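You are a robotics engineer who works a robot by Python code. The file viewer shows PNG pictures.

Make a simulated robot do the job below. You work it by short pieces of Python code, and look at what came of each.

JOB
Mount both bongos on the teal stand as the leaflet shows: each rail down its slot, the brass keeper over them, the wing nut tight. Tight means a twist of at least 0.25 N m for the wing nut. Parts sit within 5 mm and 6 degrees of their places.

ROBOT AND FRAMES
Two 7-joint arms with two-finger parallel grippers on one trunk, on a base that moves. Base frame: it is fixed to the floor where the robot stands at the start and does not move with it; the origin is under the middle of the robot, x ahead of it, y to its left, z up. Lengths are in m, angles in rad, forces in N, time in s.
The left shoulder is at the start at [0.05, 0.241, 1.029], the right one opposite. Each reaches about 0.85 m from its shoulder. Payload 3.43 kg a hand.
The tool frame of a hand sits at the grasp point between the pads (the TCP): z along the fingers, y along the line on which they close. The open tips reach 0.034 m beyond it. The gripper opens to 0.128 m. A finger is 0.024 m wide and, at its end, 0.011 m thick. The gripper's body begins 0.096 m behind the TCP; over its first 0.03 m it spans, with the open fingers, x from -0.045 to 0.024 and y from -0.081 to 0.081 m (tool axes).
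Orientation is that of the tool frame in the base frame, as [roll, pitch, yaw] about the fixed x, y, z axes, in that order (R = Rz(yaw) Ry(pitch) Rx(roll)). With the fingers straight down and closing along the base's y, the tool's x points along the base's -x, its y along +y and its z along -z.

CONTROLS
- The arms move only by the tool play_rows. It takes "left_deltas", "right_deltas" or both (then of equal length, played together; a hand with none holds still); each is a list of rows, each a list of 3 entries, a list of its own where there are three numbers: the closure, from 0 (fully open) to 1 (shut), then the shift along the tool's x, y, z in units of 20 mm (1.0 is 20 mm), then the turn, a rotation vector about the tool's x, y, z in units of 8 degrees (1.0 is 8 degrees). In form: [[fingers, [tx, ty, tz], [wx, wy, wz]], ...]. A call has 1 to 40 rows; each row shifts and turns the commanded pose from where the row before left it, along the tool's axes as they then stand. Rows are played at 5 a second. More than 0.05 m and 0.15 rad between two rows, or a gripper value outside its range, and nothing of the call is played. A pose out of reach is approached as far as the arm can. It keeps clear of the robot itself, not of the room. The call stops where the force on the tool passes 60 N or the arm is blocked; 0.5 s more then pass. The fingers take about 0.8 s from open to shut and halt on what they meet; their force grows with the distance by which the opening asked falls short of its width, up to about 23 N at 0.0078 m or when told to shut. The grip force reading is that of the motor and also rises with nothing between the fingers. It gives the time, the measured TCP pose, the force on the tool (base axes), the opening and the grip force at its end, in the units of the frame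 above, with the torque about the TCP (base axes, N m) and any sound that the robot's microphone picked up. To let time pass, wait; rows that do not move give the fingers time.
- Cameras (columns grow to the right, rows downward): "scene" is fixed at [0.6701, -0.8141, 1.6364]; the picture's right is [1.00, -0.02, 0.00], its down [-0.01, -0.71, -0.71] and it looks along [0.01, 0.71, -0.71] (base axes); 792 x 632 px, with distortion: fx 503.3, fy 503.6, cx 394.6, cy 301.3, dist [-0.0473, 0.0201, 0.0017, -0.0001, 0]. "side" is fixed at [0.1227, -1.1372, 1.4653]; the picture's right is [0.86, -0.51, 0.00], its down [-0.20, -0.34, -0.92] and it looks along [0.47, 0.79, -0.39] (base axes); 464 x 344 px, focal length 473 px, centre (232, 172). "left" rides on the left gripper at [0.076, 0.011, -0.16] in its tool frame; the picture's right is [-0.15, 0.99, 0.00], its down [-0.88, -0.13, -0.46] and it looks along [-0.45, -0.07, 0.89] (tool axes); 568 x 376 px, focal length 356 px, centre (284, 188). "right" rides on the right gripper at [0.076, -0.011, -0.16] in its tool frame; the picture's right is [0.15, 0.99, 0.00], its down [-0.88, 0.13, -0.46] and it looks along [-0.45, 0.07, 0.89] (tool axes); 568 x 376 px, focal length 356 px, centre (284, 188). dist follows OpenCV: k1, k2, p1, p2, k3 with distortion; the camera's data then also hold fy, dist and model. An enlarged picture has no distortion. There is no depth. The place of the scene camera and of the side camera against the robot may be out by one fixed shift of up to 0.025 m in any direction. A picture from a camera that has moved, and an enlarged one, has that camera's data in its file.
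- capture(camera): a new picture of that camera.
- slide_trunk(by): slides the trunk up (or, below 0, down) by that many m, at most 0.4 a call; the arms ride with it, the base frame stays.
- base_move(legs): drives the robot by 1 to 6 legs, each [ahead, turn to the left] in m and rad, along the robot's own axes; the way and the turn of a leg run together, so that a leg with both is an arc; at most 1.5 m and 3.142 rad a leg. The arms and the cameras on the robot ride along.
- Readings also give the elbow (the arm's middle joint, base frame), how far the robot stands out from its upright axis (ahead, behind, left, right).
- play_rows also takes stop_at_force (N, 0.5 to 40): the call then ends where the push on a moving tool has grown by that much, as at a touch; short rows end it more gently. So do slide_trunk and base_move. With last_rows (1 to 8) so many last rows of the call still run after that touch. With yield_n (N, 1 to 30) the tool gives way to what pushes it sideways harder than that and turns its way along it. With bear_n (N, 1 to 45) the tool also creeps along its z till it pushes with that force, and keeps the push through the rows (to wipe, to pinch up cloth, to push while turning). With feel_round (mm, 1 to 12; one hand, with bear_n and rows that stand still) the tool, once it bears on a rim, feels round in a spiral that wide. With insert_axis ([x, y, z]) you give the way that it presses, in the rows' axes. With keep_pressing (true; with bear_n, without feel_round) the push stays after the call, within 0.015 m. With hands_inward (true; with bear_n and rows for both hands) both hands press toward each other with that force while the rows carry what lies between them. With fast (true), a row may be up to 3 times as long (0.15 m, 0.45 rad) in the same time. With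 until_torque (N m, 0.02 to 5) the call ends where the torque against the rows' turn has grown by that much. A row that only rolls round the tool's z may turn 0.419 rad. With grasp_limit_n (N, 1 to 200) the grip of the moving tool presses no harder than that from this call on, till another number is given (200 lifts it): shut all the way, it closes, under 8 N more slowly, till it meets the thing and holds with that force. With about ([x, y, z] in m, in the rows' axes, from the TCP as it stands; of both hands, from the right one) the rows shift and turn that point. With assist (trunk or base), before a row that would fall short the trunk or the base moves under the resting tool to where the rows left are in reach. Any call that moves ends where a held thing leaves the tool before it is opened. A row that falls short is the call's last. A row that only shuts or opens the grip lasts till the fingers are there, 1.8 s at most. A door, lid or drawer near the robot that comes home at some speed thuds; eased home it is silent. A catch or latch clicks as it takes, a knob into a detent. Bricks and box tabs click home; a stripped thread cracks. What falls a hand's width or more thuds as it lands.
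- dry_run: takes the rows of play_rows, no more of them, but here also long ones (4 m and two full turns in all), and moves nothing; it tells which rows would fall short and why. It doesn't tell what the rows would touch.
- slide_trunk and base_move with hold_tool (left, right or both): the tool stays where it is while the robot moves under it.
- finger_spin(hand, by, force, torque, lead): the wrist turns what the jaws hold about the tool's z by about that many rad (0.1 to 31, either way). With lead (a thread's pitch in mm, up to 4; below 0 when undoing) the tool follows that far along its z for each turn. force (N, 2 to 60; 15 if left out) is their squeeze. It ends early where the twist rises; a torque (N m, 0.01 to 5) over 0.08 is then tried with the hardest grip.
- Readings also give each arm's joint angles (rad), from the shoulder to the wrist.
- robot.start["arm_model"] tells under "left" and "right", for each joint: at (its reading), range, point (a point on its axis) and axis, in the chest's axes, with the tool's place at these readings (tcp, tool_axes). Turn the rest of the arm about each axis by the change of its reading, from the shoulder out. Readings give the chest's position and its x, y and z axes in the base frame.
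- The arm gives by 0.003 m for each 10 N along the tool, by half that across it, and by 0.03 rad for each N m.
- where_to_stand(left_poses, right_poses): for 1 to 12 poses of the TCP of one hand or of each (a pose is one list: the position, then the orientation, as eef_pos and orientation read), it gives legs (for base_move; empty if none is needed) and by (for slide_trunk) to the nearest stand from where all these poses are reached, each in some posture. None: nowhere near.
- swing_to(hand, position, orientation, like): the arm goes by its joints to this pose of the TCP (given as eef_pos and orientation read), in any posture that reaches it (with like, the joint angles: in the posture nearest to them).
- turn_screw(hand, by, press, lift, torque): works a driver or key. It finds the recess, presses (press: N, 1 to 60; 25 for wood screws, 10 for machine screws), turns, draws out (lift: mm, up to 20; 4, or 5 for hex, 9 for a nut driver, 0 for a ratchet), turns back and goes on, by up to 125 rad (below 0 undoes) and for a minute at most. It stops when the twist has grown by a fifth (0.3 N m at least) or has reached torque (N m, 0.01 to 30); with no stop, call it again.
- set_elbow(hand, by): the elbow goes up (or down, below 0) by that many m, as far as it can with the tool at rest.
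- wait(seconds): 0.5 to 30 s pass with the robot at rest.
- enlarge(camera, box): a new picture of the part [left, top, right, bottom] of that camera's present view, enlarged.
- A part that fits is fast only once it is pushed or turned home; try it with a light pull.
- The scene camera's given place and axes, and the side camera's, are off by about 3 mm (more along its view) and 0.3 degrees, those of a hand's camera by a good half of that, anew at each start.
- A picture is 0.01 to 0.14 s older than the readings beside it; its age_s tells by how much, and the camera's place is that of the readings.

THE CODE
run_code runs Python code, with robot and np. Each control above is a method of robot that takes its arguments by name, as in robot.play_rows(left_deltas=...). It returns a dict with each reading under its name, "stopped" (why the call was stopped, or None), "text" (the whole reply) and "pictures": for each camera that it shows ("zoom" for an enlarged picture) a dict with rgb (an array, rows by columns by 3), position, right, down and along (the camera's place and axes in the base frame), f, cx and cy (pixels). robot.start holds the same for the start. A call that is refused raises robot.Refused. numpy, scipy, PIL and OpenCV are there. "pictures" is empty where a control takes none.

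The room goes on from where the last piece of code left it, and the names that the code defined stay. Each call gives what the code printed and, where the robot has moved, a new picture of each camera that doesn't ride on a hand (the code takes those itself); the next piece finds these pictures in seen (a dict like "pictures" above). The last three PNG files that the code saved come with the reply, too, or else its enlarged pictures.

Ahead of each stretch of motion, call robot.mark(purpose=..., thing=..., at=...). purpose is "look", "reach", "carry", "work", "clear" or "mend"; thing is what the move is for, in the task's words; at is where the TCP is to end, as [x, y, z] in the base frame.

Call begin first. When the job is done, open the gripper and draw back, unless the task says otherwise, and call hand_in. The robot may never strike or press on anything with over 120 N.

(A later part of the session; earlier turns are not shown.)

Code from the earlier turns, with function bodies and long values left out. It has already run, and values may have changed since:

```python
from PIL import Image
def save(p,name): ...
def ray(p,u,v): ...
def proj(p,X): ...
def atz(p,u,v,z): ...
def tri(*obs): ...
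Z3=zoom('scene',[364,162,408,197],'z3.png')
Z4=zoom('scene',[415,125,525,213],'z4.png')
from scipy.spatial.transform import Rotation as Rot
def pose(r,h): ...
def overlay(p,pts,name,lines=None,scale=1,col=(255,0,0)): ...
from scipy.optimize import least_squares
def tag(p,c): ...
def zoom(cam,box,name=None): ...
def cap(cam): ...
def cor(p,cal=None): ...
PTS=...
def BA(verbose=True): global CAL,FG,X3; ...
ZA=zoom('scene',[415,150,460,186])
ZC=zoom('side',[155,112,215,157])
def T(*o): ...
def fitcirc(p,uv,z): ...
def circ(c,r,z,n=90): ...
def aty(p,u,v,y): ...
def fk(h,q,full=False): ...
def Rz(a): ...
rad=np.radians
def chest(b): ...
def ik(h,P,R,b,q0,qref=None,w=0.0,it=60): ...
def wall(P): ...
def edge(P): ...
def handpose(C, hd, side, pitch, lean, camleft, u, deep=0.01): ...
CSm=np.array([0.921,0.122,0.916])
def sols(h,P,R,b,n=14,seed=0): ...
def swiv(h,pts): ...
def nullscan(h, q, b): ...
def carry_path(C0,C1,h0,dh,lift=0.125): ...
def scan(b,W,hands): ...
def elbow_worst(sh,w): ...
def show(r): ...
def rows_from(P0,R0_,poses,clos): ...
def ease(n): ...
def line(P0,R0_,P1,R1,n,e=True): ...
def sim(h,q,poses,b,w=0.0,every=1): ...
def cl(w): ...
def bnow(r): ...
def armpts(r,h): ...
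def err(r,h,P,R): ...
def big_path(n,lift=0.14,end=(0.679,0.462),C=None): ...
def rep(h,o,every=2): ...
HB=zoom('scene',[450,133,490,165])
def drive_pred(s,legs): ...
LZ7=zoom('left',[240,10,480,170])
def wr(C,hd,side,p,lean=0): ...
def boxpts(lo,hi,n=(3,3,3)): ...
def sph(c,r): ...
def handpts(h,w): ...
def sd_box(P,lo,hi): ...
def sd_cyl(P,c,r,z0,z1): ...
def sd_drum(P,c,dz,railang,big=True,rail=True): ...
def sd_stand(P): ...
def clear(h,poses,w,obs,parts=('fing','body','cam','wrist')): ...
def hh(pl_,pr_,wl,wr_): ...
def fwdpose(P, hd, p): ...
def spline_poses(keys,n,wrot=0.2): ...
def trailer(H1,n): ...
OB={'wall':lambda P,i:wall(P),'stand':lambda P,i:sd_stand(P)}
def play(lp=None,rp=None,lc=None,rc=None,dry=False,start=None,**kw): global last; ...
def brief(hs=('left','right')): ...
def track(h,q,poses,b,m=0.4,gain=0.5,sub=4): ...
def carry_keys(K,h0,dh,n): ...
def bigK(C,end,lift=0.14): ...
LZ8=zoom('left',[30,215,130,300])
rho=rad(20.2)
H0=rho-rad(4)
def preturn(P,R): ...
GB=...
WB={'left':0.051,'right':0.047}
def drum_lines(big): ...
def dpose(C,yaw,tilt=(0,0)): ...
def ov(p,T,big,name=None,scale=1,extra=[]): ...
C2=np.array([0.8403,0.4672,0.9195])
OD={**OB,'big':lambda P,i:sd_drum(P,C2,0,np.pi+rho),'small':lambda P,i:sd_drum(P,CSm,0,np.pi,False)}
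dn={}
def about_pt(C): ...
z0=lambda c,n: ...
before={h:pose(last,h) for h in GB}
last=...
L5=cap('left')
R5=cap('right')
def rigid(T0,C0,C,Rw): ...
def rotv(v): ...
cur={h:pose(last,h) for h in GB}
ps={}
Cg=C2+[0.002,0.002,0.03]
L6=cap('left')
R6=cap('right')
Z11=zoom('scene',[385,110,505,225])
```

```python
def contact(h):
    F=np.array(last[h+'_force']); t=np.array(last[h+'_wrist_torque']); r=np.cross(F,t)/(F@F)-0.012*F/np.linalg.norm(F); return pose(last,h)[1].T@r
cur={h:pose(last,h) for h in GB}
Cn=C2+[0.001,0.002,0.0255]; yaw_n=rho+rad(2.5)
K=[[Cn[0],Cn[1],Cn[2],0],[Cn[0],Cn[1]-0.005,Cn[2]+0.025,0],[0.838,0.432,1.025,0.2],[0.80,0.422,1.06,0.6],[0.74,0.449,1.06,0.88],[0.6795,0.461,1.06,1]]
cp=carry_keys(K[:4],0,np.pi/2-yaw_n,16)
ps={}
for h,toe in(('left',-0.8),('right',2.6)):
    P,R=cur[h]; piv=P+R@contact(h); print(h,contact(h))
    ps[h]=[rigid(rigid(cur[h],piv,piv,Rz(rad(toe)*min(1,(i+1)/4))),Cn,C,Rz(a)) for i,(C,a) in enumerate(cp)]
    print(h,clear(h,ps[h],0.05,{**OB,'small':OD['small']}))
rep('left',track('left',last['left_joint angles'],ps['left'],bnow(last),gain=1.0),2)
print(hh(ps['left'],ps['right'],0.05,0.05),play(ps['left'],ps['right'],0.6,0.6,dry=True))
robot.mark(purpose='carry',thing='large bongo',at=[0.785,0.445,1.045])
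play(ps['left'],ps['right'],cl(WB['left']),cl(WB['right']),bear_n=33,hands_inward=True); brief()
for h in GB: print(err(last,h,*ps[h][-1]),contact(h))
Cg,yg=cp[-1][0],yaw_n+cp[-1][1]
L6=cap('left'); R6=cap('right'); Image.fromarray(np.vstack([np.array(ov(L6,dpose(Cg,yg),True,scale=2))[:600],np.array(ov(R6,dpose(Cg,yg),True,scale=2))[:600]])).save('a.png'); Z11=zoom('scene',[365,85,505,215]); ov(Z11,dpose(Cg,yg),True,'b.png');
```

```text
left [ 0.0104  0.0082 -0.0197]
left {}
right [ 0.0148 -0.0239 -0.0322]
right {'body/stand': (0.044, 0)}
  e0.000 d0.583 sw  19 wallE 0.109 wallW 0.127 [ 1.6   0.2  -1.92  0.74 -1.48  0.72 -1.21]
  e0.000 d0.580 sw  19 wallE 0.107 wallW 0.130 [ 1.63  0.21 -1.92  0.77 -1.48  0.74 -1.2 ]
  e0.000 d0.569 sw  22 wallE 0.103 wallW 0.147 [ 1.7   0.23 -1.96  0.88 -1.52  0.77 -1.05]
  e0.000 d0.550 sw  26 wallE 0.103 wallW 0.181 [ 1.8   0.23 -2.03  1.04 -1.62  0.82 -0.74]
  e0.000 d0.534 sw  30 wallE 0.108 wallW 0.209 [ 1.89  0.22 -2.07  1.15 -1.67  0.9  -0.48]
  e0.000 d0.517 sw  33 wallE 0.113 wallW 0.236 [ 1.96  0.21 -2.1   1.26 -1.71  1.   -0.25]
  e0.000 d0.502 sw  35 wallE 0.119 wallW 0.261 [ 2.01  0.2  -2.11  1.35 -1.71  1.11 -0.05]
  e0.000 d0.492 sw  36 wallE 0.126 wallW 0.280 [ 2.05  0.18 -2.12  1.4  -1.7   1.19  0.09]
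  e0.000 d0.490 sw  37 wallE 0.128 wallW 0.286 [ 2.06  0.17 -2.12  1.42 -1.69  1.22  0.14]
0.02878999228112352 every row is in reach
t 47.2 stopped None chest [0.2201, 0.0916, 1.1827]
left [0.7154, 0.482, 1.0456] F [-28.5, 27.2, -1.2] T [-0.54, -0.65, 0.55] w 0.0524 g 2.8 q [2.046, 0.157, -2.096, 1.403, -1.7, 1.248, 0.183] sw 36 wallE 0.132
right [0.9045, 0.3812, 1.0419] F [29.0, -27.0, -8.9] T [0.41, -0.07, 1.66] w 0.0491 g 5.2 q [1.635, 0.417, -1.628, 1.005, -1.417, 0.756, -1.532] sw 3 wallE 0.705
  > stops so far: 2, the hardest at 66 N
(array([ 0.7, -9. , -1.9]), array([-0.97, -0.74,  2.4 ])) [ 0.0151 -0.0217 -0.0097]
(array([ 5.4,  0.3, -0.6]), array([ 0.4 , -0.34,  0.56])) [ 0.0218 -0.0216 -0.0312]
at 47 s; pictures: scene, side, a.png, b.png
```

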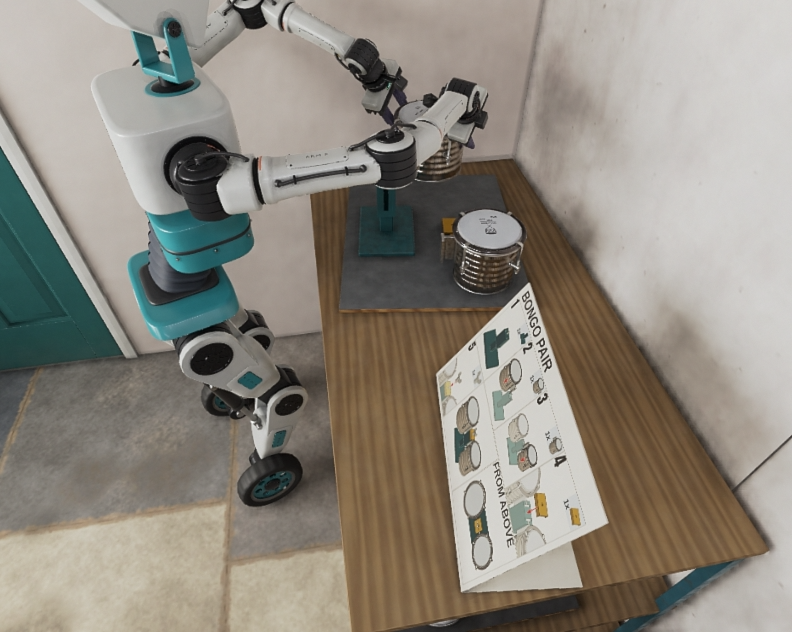

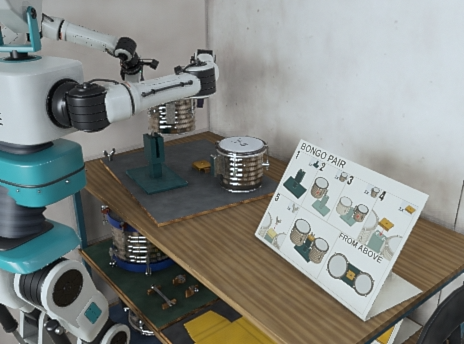

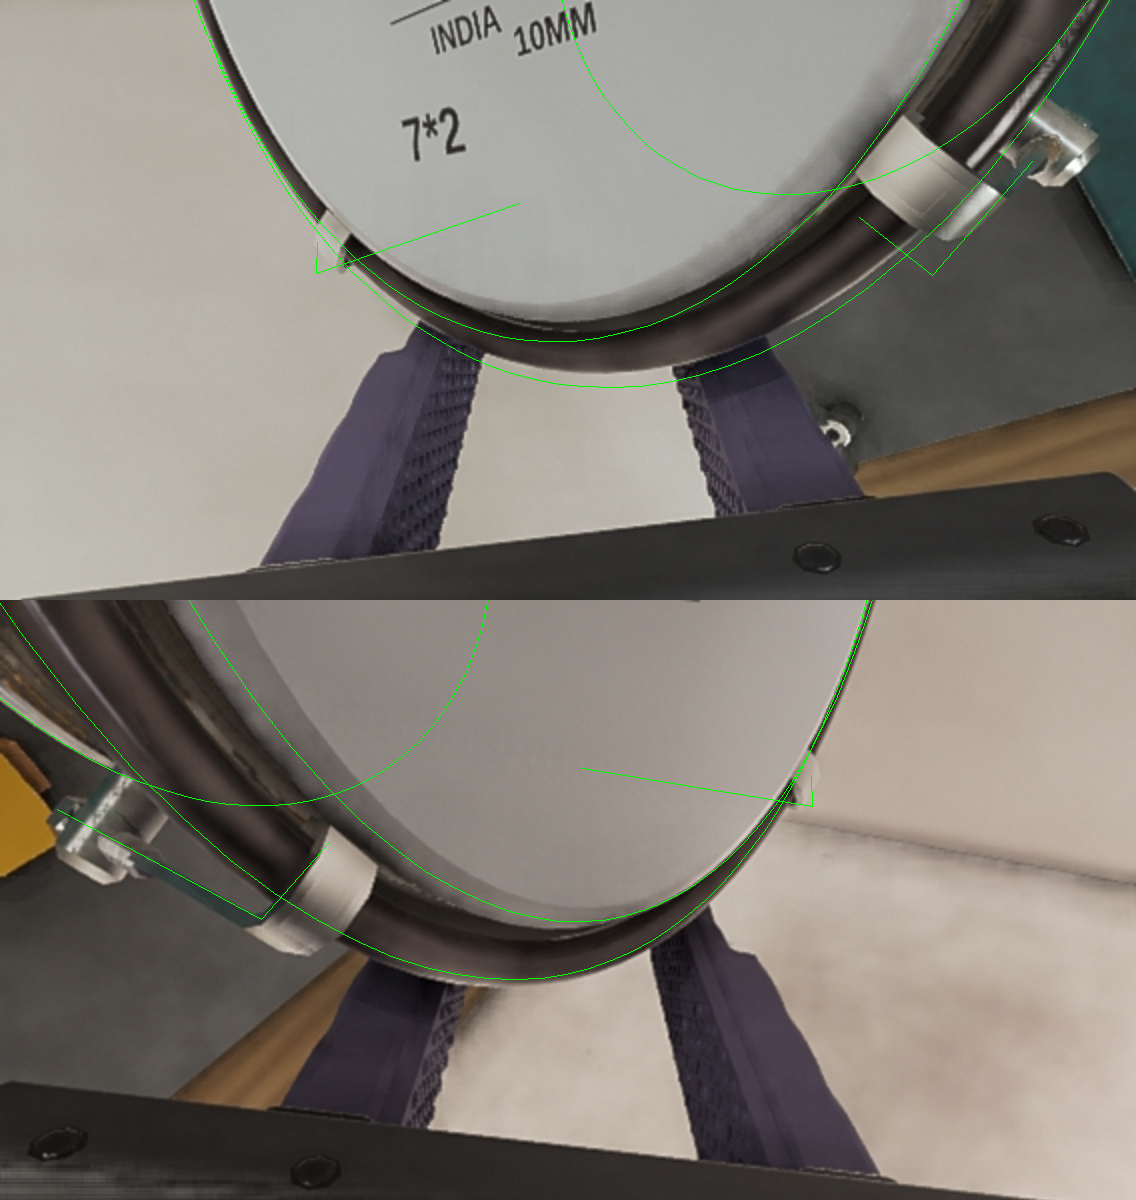

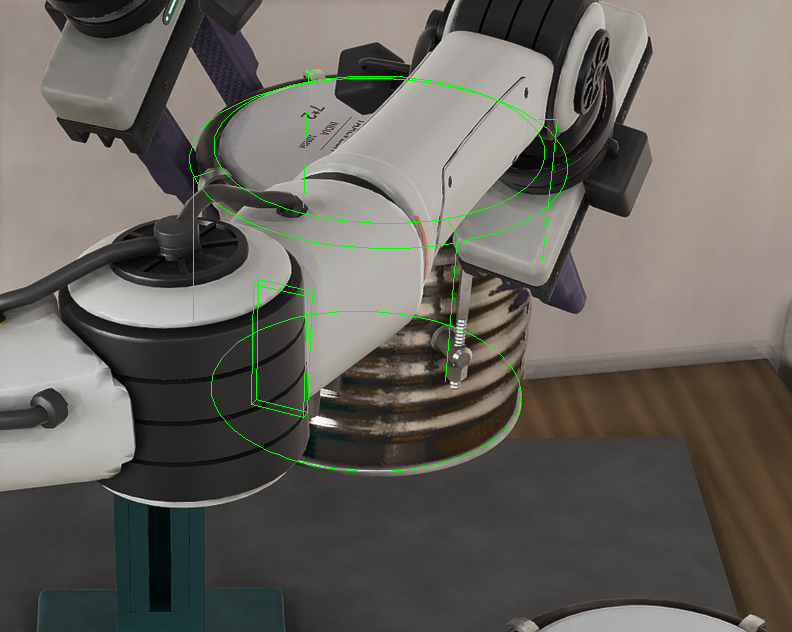

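```python
RC={h:Rz(rad({'left':-0.7,'right':1.8}[h]))@before[h][1]@(cur[h][1].T@ps[h][-1][1]) for h in GB}
for h in GB: print(h,'meas-cmd',np.degrees(Rot.from_matrix(pose(last,h)[1]@RC[h].T).as_rotvec()))
def duo(C0,path,W,extra=None,nextra=4,run=True,**kw):
    # path: list of (centre, world rotation since start); extra: per-hand world shift spread over the first rows
    global last,RC
    a={}; Rn={}
    for h in('left','right'):
        rows=[]; Cp,Rp=np.array(C0),np.eye(3)
        for i,(C,Rw) in enumerate(path):
            R=Rp@RC[h]; d=np.array(C)-Cp
            if extra and h in extra and i<nextra: d=d+Rp@np.array(extra[h])/nextra
            rows.append([float(cl(W[h])),(R.T@d/0.02).tolist(),(Rot.from_matrix(R.T@Rw@RC[h]).as_rotvec()/rad(8)).tolist()]); Cp,Rp=np.array(C),Rw
        a[h+'_deltas']=rows; Rn[h]=Rp@RC[h]
    ab=(RC['right'].T@(np.array(C0)-pose(last,'right')[0])).tolist()
    if not run: return a,ab
    last=robot.play_rows(**a,about=ab,**kw)
    if last['stopped'] is None: RC=Rn
    return last
hd=H0+cp[-1][1]; sv=np.array([np.cos(hd),np.sin(hd),0]); uv_=np.array([-np.sin(hd),np.cos(hd),0])
Cc=cp[-1][0]-0.005*uv_-0.002*sv; print(Cc)
rem=np.pi/2-yaw_n-cp[-1][1]
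cp2=carry_keys([[*Cc,0],[0.74,0.449,1.06,0.7],[0.6795,0.459,1.06,1]],0,rem,12); cp2+=[cp2[-1]]*2
path=[(C,Rz(a)) for C,a in cp2]; cur={h:pose(last,h) for h in GB}
pp={h:[rigid(cur[h],Cc,C,Rw) for C,Rw in path] for h in GB}
for h in GB: rep(h,track(h,last[h+'_joint angles'],pp[h],bnow(last),gain=1.0),3)
duo(Cc,path,WB,extra={'left':0.0055*sv,'right':-0.0055*sv},bear_n=33,hands_inward=True); brief()
for h in GB: print(err(last,h,*pp[h][-1]),contact(h))
Cg,yg=cp2[-1][0],np.pi/2
L7=cap('left'); R7=cap('right'); Image.fromarray(np.vstack([np.array(ov(L7,dpose(Cg,yg),True,scale=2))[:600],np.array(ov(R7,dpose(Cg,yg),True,scale=2))[:600]])).save('a.png'); Z11=zoom('scene',[325,75,465,215]); ov(Z11,dpose(Cg,yg),True,'b.png'); Z12=zoom('side',[95,75,205,157]); ov(Z12,dpose(Cg,yg),True,'c.png',scale=2);
```

```text
left meas-cmd [-0.1073 -0.4128  2.9268]
right meas-cmd [-0.6733 -0.7624  1.3855]
[0.8031 0.4176 1.06  ]
  e0.000 d0.491 sw  36 wallE 0.133 wallW 0.297 [ 2.05  0.15 -2.1   1.41 -1.7   1.26  0.21]
  e0.000 d0.479 sw  37 wallE 0.133 wallW 0.304 [ 2.07  0.16 -2.11  1.47 -1.67  1.34  0.36]
  e0.000 d0.456 sw  38 wallE 0.128 wallW 0.311 [ 2.12  0.18 -2.12  1.59 -1.63  1.44  0.55]
  e0.000 d0.425 sw  39 wallE 0.118 wallW 0.314 [ 2.17  0.23 -2.12  1.73 -1.58  1.51  0.72]
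  e0.000 d0.409 sw  39 wallE 0.113 wallW 0.314 [ 2.19  0.26 -2.12  1.81 -1.56  1.53  0.79]
  e0.000 d0.409 sw  39 wallE 0.113 wallW 0.314 [ 2.19  0.26 -2.12  1.81 -1.56  1.53  0.79]
  e0.000 d0.558 sw   2 wallE 0.700 wallW 0.468 [ 1.62  0.4  -1.61  0.97 -1.39  0.77 -1.59]
  e0.000 d0.575 sw  -2 wallE 0.670 wallW 0.448 [ 1.59  0.3  -1.53  0.83 -1.29  0.84 -1.83]
  e0.000 d0.584 sw  -5 wallE 0.641 wallW 0.421 [ 1.57  0.21 -1.47  0.73 -1.22  0.92 -2.01]
  e0.000 d0.580 sw  -6 wallE 0.632 wallW 0.396 [ 1.56  0.18 -1.46  0.78 -1.2   0.94 -2.05]
  e0.000 d0.574 sw  -6 wallE 0.633 wallW 0.387 [ 1.56  0.18 -1.46  0.84 -1.21  0.93 -2.03]
  e0.000 d0.574 sw  -6 wallE 0.633 wallW 0.387 [ 1.56  0.18 -1.46  0.84 -1.21  0.93 -2.03]
t 50.5 stopped None chest [0.2198, 0.0918, 1.1827]
left [0.5779, 0.4893, 1.0447] F [-32.2, 7.5, -3.7] T [-0.16, -0.6, 0.1] w 0.0522 g 2.8 q [2.173, 0.286, -2.122, 1.789, -1.593, 1.517, 0.731] sw 38 wallE 0.104
right [0.793, 0.4737, 1.0455] F [32.6, -7.8, -7.3] T [0.3, 0.19, 1.13] w 0.0485 g 3.6 q [1.56, 0.159, -1.436, 0.785, -1.216, 0.948, -2.042] sw -7 wallE 0.626
  > stops so far: 2, the hardest at 66 N
(array([ 5.7, 12.6, -0.9]), array([-0.37,  0.33, -1.5 ])) [ 0.0112 -0.0132 -0.0143]
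(array([6.6, 1.2, 3.6]), array([ 0.3 ,  0.51, -0.83])) [ 0.0179 -0.0155 -0.0278]
at 51 s; pictures: scene, side, a.png, b.png, c.png
```

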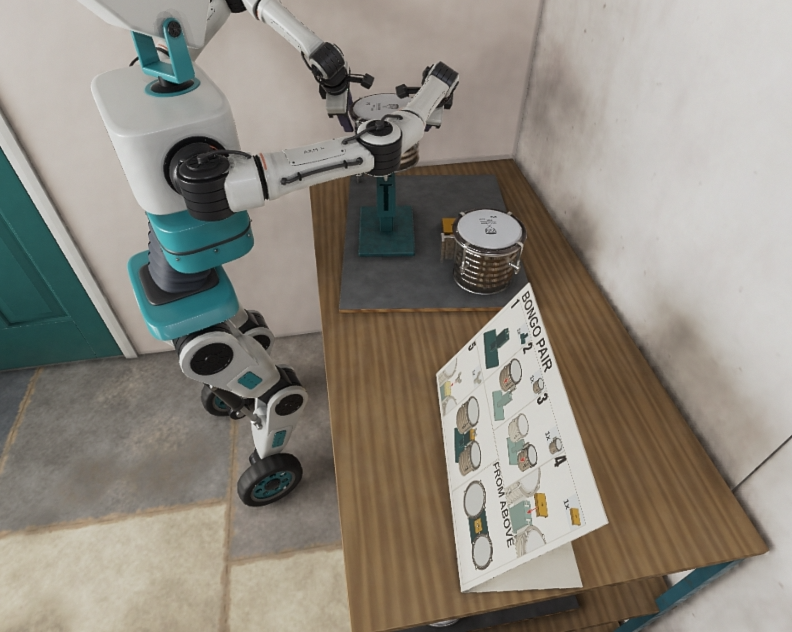

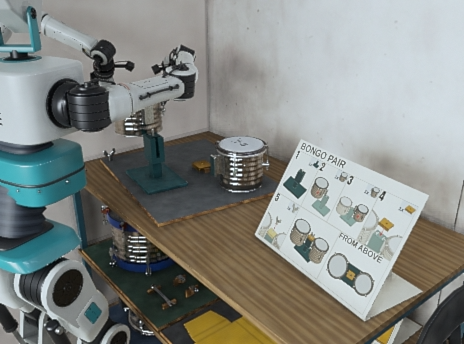

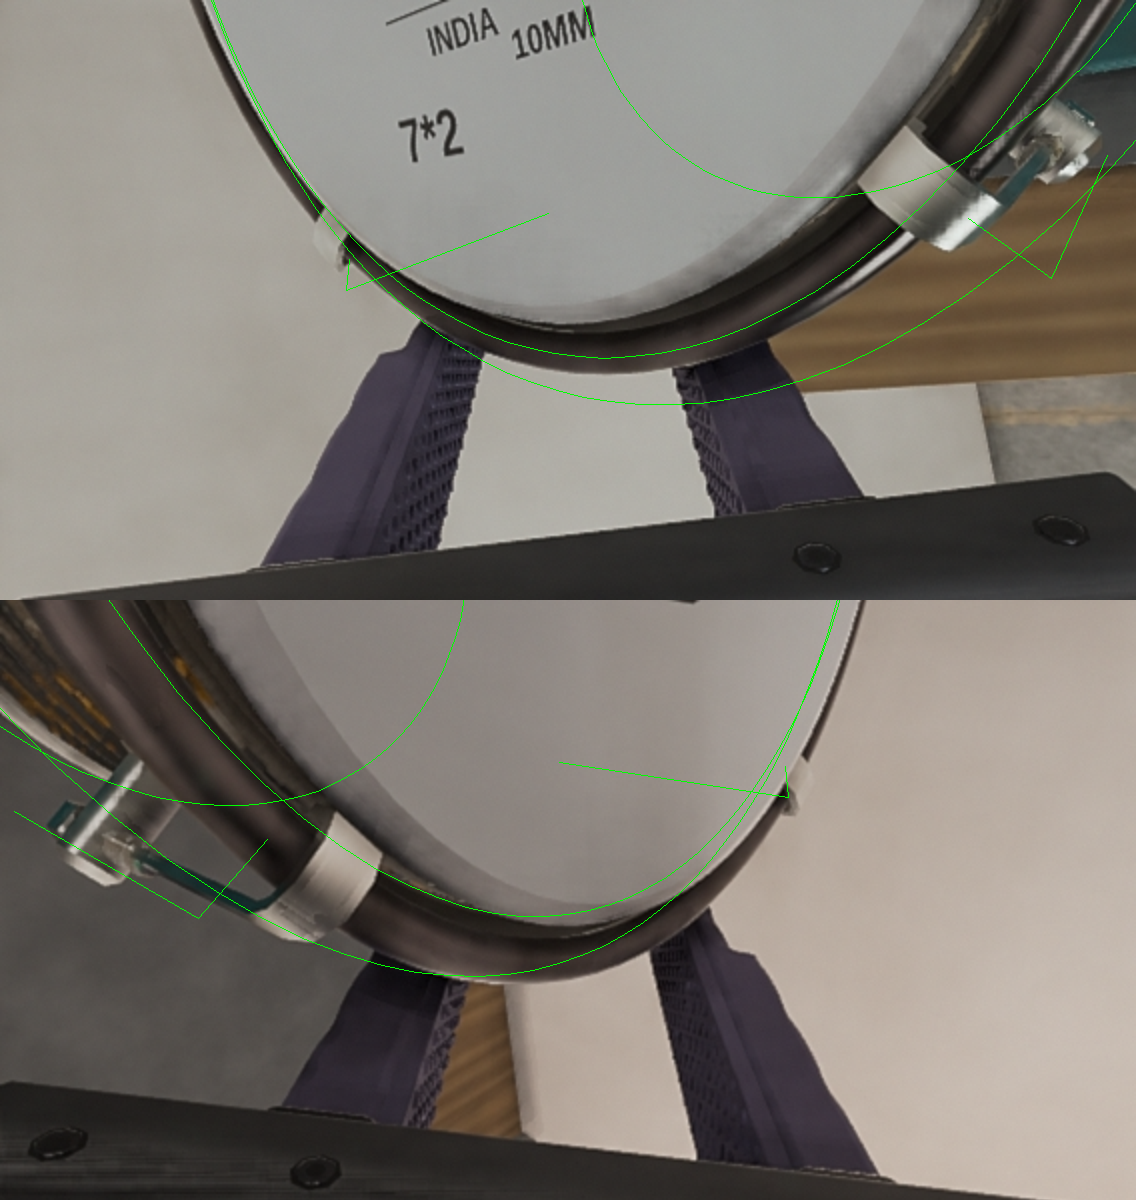

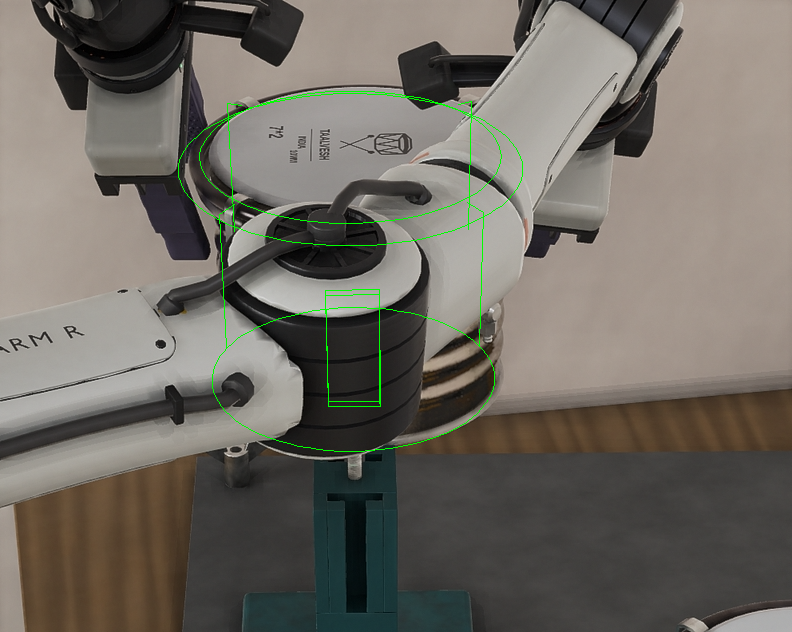

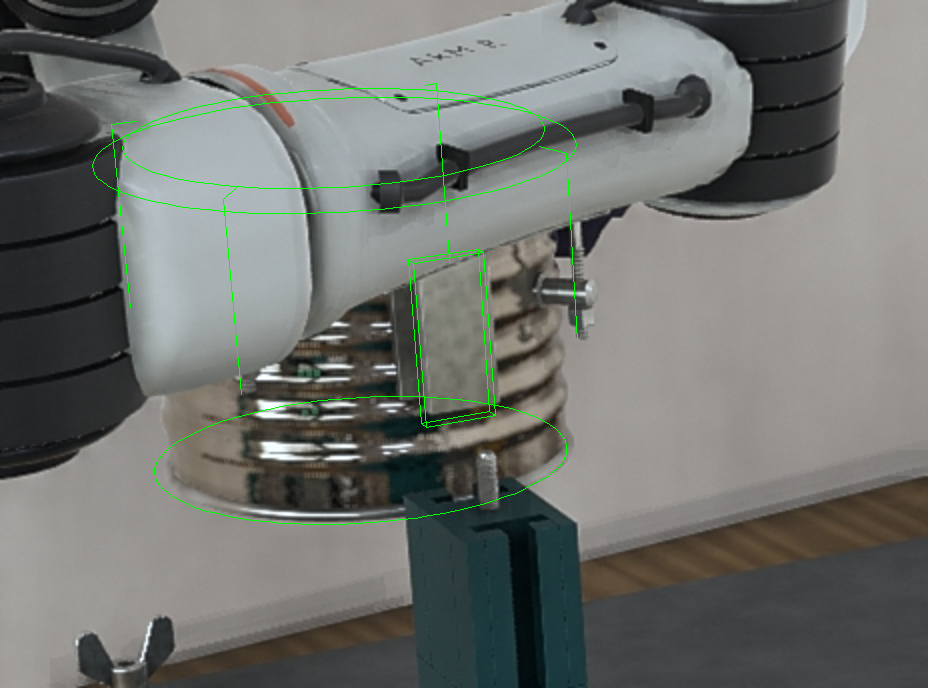

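```python
ZA1=zoom('scene',[350,88,410,128]); ZA2=zoom('scene',[350,135,430,195])
Image.fromarray(np.vstack([ZA1['rgb'],ZA2['rgb']])).save('a.png')
ZB1=zoom('side',[128,103,178,147]); overlay(ZB1,None,'b.png',scale=3)
LZ9=zoom('left',[170,0,320,100]); overlay(LZ9,None,'c.png',scale=2)
```

```text
at 51 s; pictures: a.png, b.png, c.png
```

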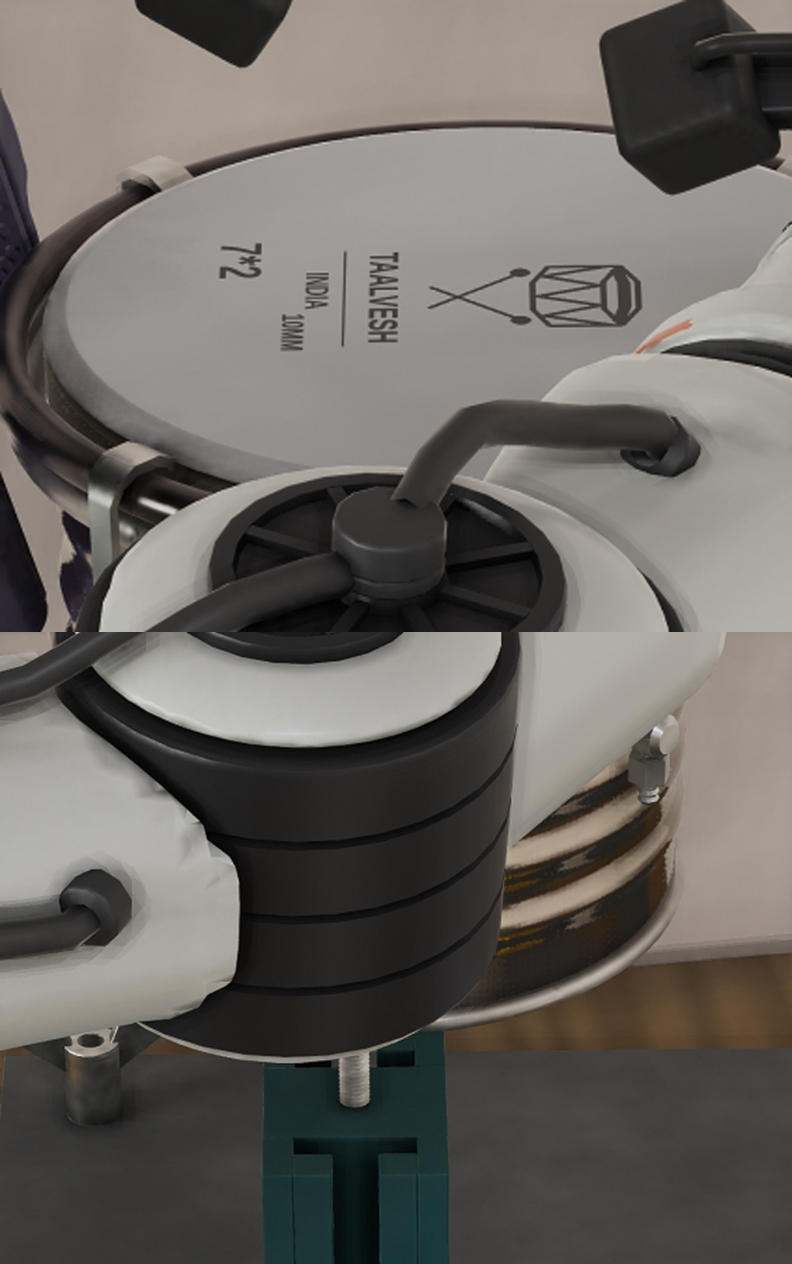

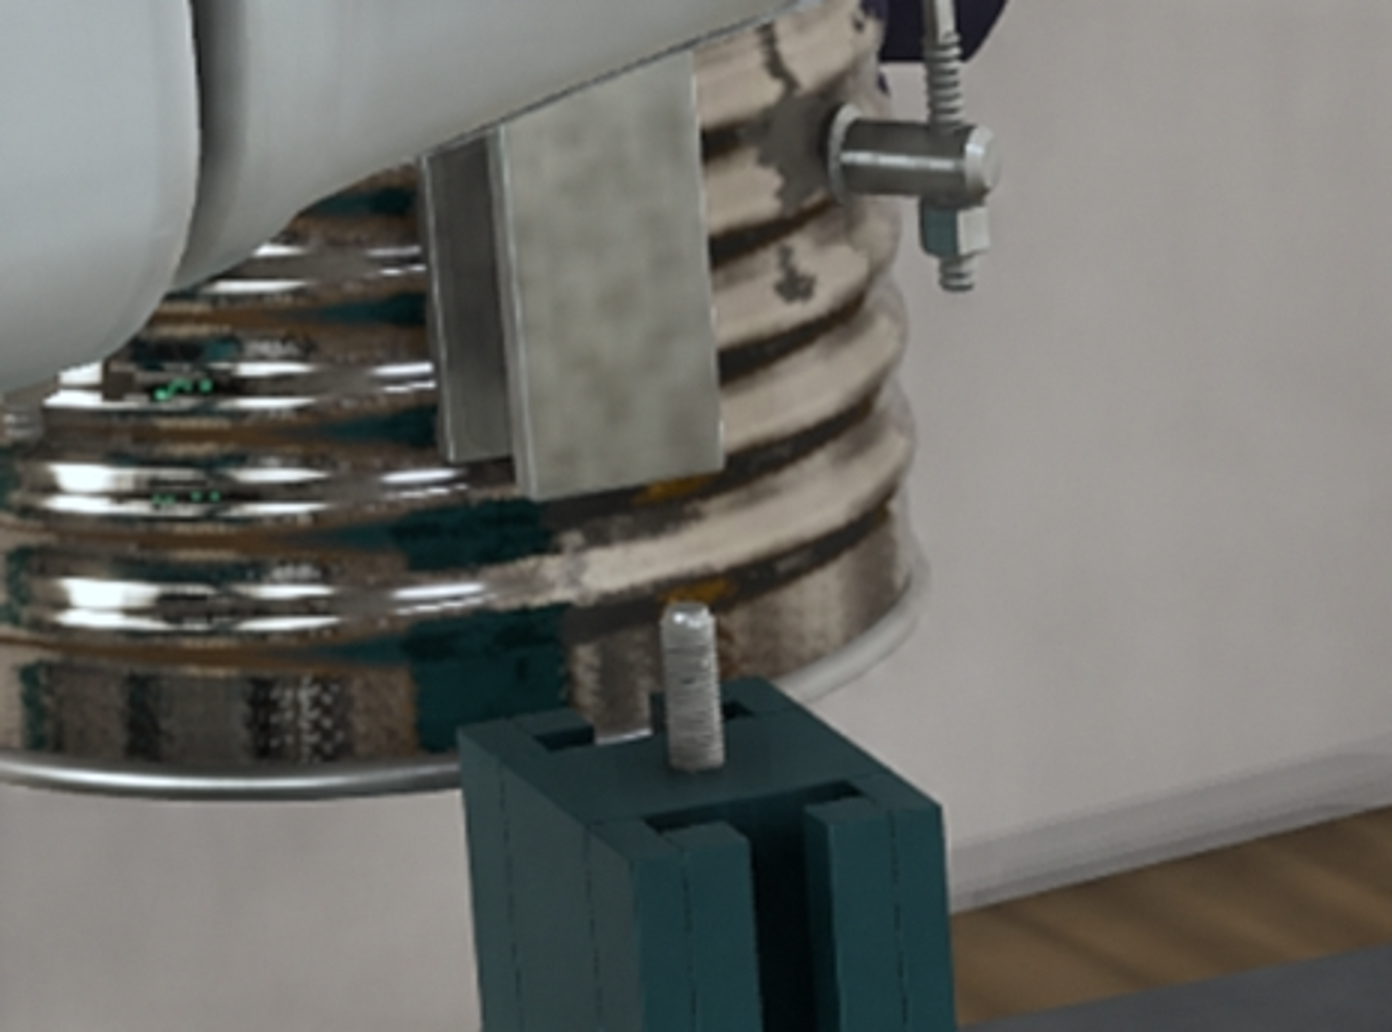

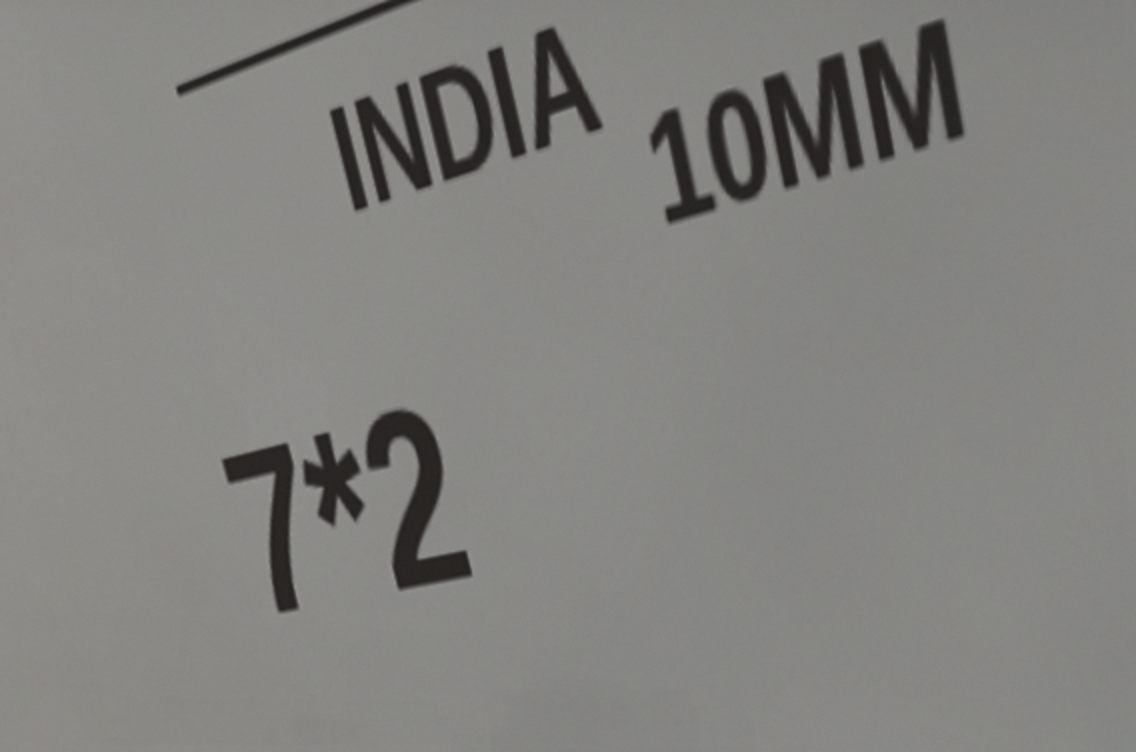

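```python
PTS['b-+'].append((ZB1,458/3,729/3,1)); PTS['b--'].append((ZB1,632/3,863/3,1)); PTS['b+-'].append((ZB1,943/3,806/3,1)); PTS['b++']=[(ZB1,768/3,677/3,1),(Z3,529,222,1.5)]
PTS['studtop'].append((ZB1,688/3,608/3,1.5))
PTS['b_line-']=[(HB,258,258,2),(LZ7,173.5,222,1.5)]; PTS['b_line+']=[(HB,491,256,2),(LZ7,77.5,197,1.5)]
PTS['b_lug']=[(ZA,480,577,2),(ZC,225,223.5,1.5)]; PTS['b_bolt']=[(Z4,212,472,1.5),(ZC,230.5,258,1.5)]
PTS['b_mm']=[(HB,244,227,2),(LZ7,175,255,1.5)]
PTS['nut'].append((LZ8,266,198,2))
BA(False); print({k:X3[k] for k in X3 if k[0]=='b' or k in('studtop','nut')})
O_B=np.array([0.9225,0.4905,0.92])
MB={k[2:]:X3[k]-O_B for k in X3 if k.startswith('b_')}
rm=(MB['railn']+MB['railf'])/2; print('rail mid',rm)
for s,n in((1,'ro+'),(-1,'ro-')): MB[n]=np.array([rm[0]-0.003,rm[1]+s*0.0148,rm[2]-0.0695])
MB['rb']=np.array([rm[0],rm[1],rm[2]-0.0695]); MB['rt']=rm
def fitpose(M,obs,T0,prior=None):
    def f(x):
        P=T0[0]+x[:3]; R=rotv(x[3:])@T0[1]
        r=[(proj(cor(p),P+R@M[n])[0]-[u,v])/s for n,p,u,v,s in obs]
        if prior is not None: r.append(x/np.array(prior))
        return np.concatenate(r)
    s=least_squares(f,np.zeros(6),x_scale=0.001); T=(T0[0]+s.x[:3],rotv(s.x[3:])@T0[1]); cov=np.linalg.inv(s.jac.T@s.jac)
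    a=T[1]@M['rb']; Jr=np.c_[np.eye(3),-np.array([[0,-a[2],a[1]],[a[2],0,-a[0]],[-a[1],a[0],0]])]
    print('centre',T[0],'rot vs T0 deg',np.degrees(s.x[3:]),'+-',np.degrees(np.sqrt(np.diag(cov)[3:])))
    print('rail bottom',T[0]+a,'+-',np.sqrt(np.diag(Jr@cov@Jr.T)),'res',np.round(s.fun[:2*len(obs)],1)); return T
obs=[('dot+',ZA1,520,272.5,2),('dot-',ZA1,520.5,320,2),('star',ZA1,249,261,2),('line+',ZA1,345,251,2),('line-',ZA1,343,347,2),('mm',ZA1,280,351,3),
 ('lug',ZA2,667,104,2),('bolt',ZA2,650,170,2),('lug',ZB1,988/3,160/3,1.5),('bolt',ZB1,958/3,290/3,1.5),
 ('ro+',ZB1,534/3,500/3,1.5),('ro-',ZB1,724/3,467/3,1.5),
 ('star',LZ9,166,240,5),('line+',LZ9,89,45.5,5),('mm',LZ9,482,68,6)]
TB=fitpose(MB,obs,(np.array([0.6795,0.459,1.06]),Rz(np.pi/2)))
c3=cor(Z3); zt=np.mean([X3[k][2] for k in('b--','b-+','b+-','b++')])
SLF=np.mean([atz(c3,u,v,zt) for u,v in[(301,277),(484,275),(301,254),(484,253)]],0); SLN=np.mean([atz(c3,u,v,zt) for u,v in[(302,384),(488,382),(301,409),(488,407)]],0); print('slots',SLF,SLN)
```

```text
{'studtop': array([0.6796, 0.307 , 0.969 ]), 'b--': array([0.6556, 0.2713, 0.9451]), 'b-+': array([0.6558, 0.341 , 0.9449]), 'b+-': array([0.7033, 0.2711, 0.9452]), 'blow--': array([0.6557, 0.2707, 0.8557]), 'nut': array([0.5961, 0.5705, 0.8058]), 'b_dot+': array([0.9334, 0.4835, 0.9297]), 'b_dot-': array([0.9104, 0.4836, 0.9298]), 'b_star': array([0.9408, 0.5384, 0.9297]), 'blow+-': array([0.7029, 0.2696, 0.8572]), 'b_railn': array([0.7991, 0.4753, 0.9037]), 'b_railf': array([0.7994, 0.5052, 0.9034]), 'b++': array([0.7036, 0.3392, 0.9457]), 'b_line-': array([0.8993, 0.5187, 0.9297]), 'b_line+': array([0.9447, 0.5187, 0.9296]), 'b_lug': array([0.8426, 0.4107, 0.8626]), 'b_bolt': array([0.848 , 0.4177, 0.8408]), 'b_mm': array([0.8978, 0.5307, 0.9299])}
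rail mid [-0.1232 -0.0002 -0.0165]
centre [0.685  0.4661 1.0612] rot vs T0 deg [-1.2858 -0.5352 -0.7206] +- [0.2577 0.2561 0.28  ]
rail bottom [0.6844 0.3409 0.9781] +- [0.0004 0.0007 0.0005] res [ 0.6  0.1  0.1 -0.2  0.2  0.2  1.1  0.8 -0.1 -0.7  0.6 -0.7  1.9 -0.4
 -3.9  0.2  2.2 -1.6 -1.1 -0.1  0.8  1.2  0.7  1.3  0.2  1.4 -0.   0.2
 -0.2  0.9]
slots [0.6795 0.3268 0.9452] [0.6795 0.285  0.9452]
at 51 s; pictures: none, as the robot has not moved
```

```python
obs=[o for o in obs if o[0]!='bolt']
TB=fitpose(MB,obs,(np.array([0.6795,0.459,1.06]),Rz(np.pi/2)))
def drum_lines(big):
    M=MB if big else MS; rm=M['rt']
    rh,rt,rb=(0.1000,0.0870,0.0880) if big else (0.0862,0.0745,0.0755)
    L=[circ([0,0],rh,0.0005),circ([0,0],rt,0.007),circ([0,0],rb,-0.138)]
    for z in(rm[2],rm[2]-0.0695): L.append([[rm[0]+a,rm[1]+b_,z] for a,b_ in[(-.003,-.015),(-.003,.015),(.003,.015),(.003,-.015),(-.003,-.015)]])
    for x in(-.003,.003):
        for y in(-.015,.015): L.append([rm+[x,y,0],rm+[x,y,-0.0695]])
    for k in range(4):
        a=rad(45+90*k); d=np.array([np.cos(a),np.sin(a),0]); L.append([d*(rh-.008)+[0,0,.008],d*(rh+.004)+[0,0,.006],d*(rh+.004)+[0,0,-.078]])
    return [np.array(l,float) for l in L]
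def slotline(S_): return [S_+[a,b_,0] for a,b_ in[(-.016,-.004),(-.016,.004),(.016,.004),(.016,-.004),(-.016,-.004)]]
ZB2=zoom('side',[112,100,172,146])
ov(ZB2,TB,True,'a.png',scale=3,extra=[slotline(SLF)])
Image.fromarray(np.vstack([np.array(ov(ZA1,TB,True)),np.array(ov(ZA2,TB,True,extra=[slotline(SLF)]))])).save('b.png')
T00=(O_B,np.eye(3)); Image.fromarray(np.vstack([np.array(ov(Z4,T00,True)),np.array(ov(ZC,T00,True,scale=2))[:,:792]])).save('c.png')
```

```text
centre [0.6848 0.4657 1.0613] rot vs T0 deg [-1.5474 -0.0196 -0.6736] +- [0.2617 0.304  0.2956]
rail bottom [0.6836 0.3402 0.9787] +- [0.0004 0.0007 0.0006] res [ 0.4  0.6 -0.1  0.1 -0.1 -0.3  0.9  0.7 -0.3 -1.3  0.5 -1.3  0.7  0.7
  1.8 -0.8  0.   0.6 -0.1  1.1  0.2  1.6  0.2  0.3 -0.2  1. ]
at 51 s; pictures: a.png, b.png, c.png
```

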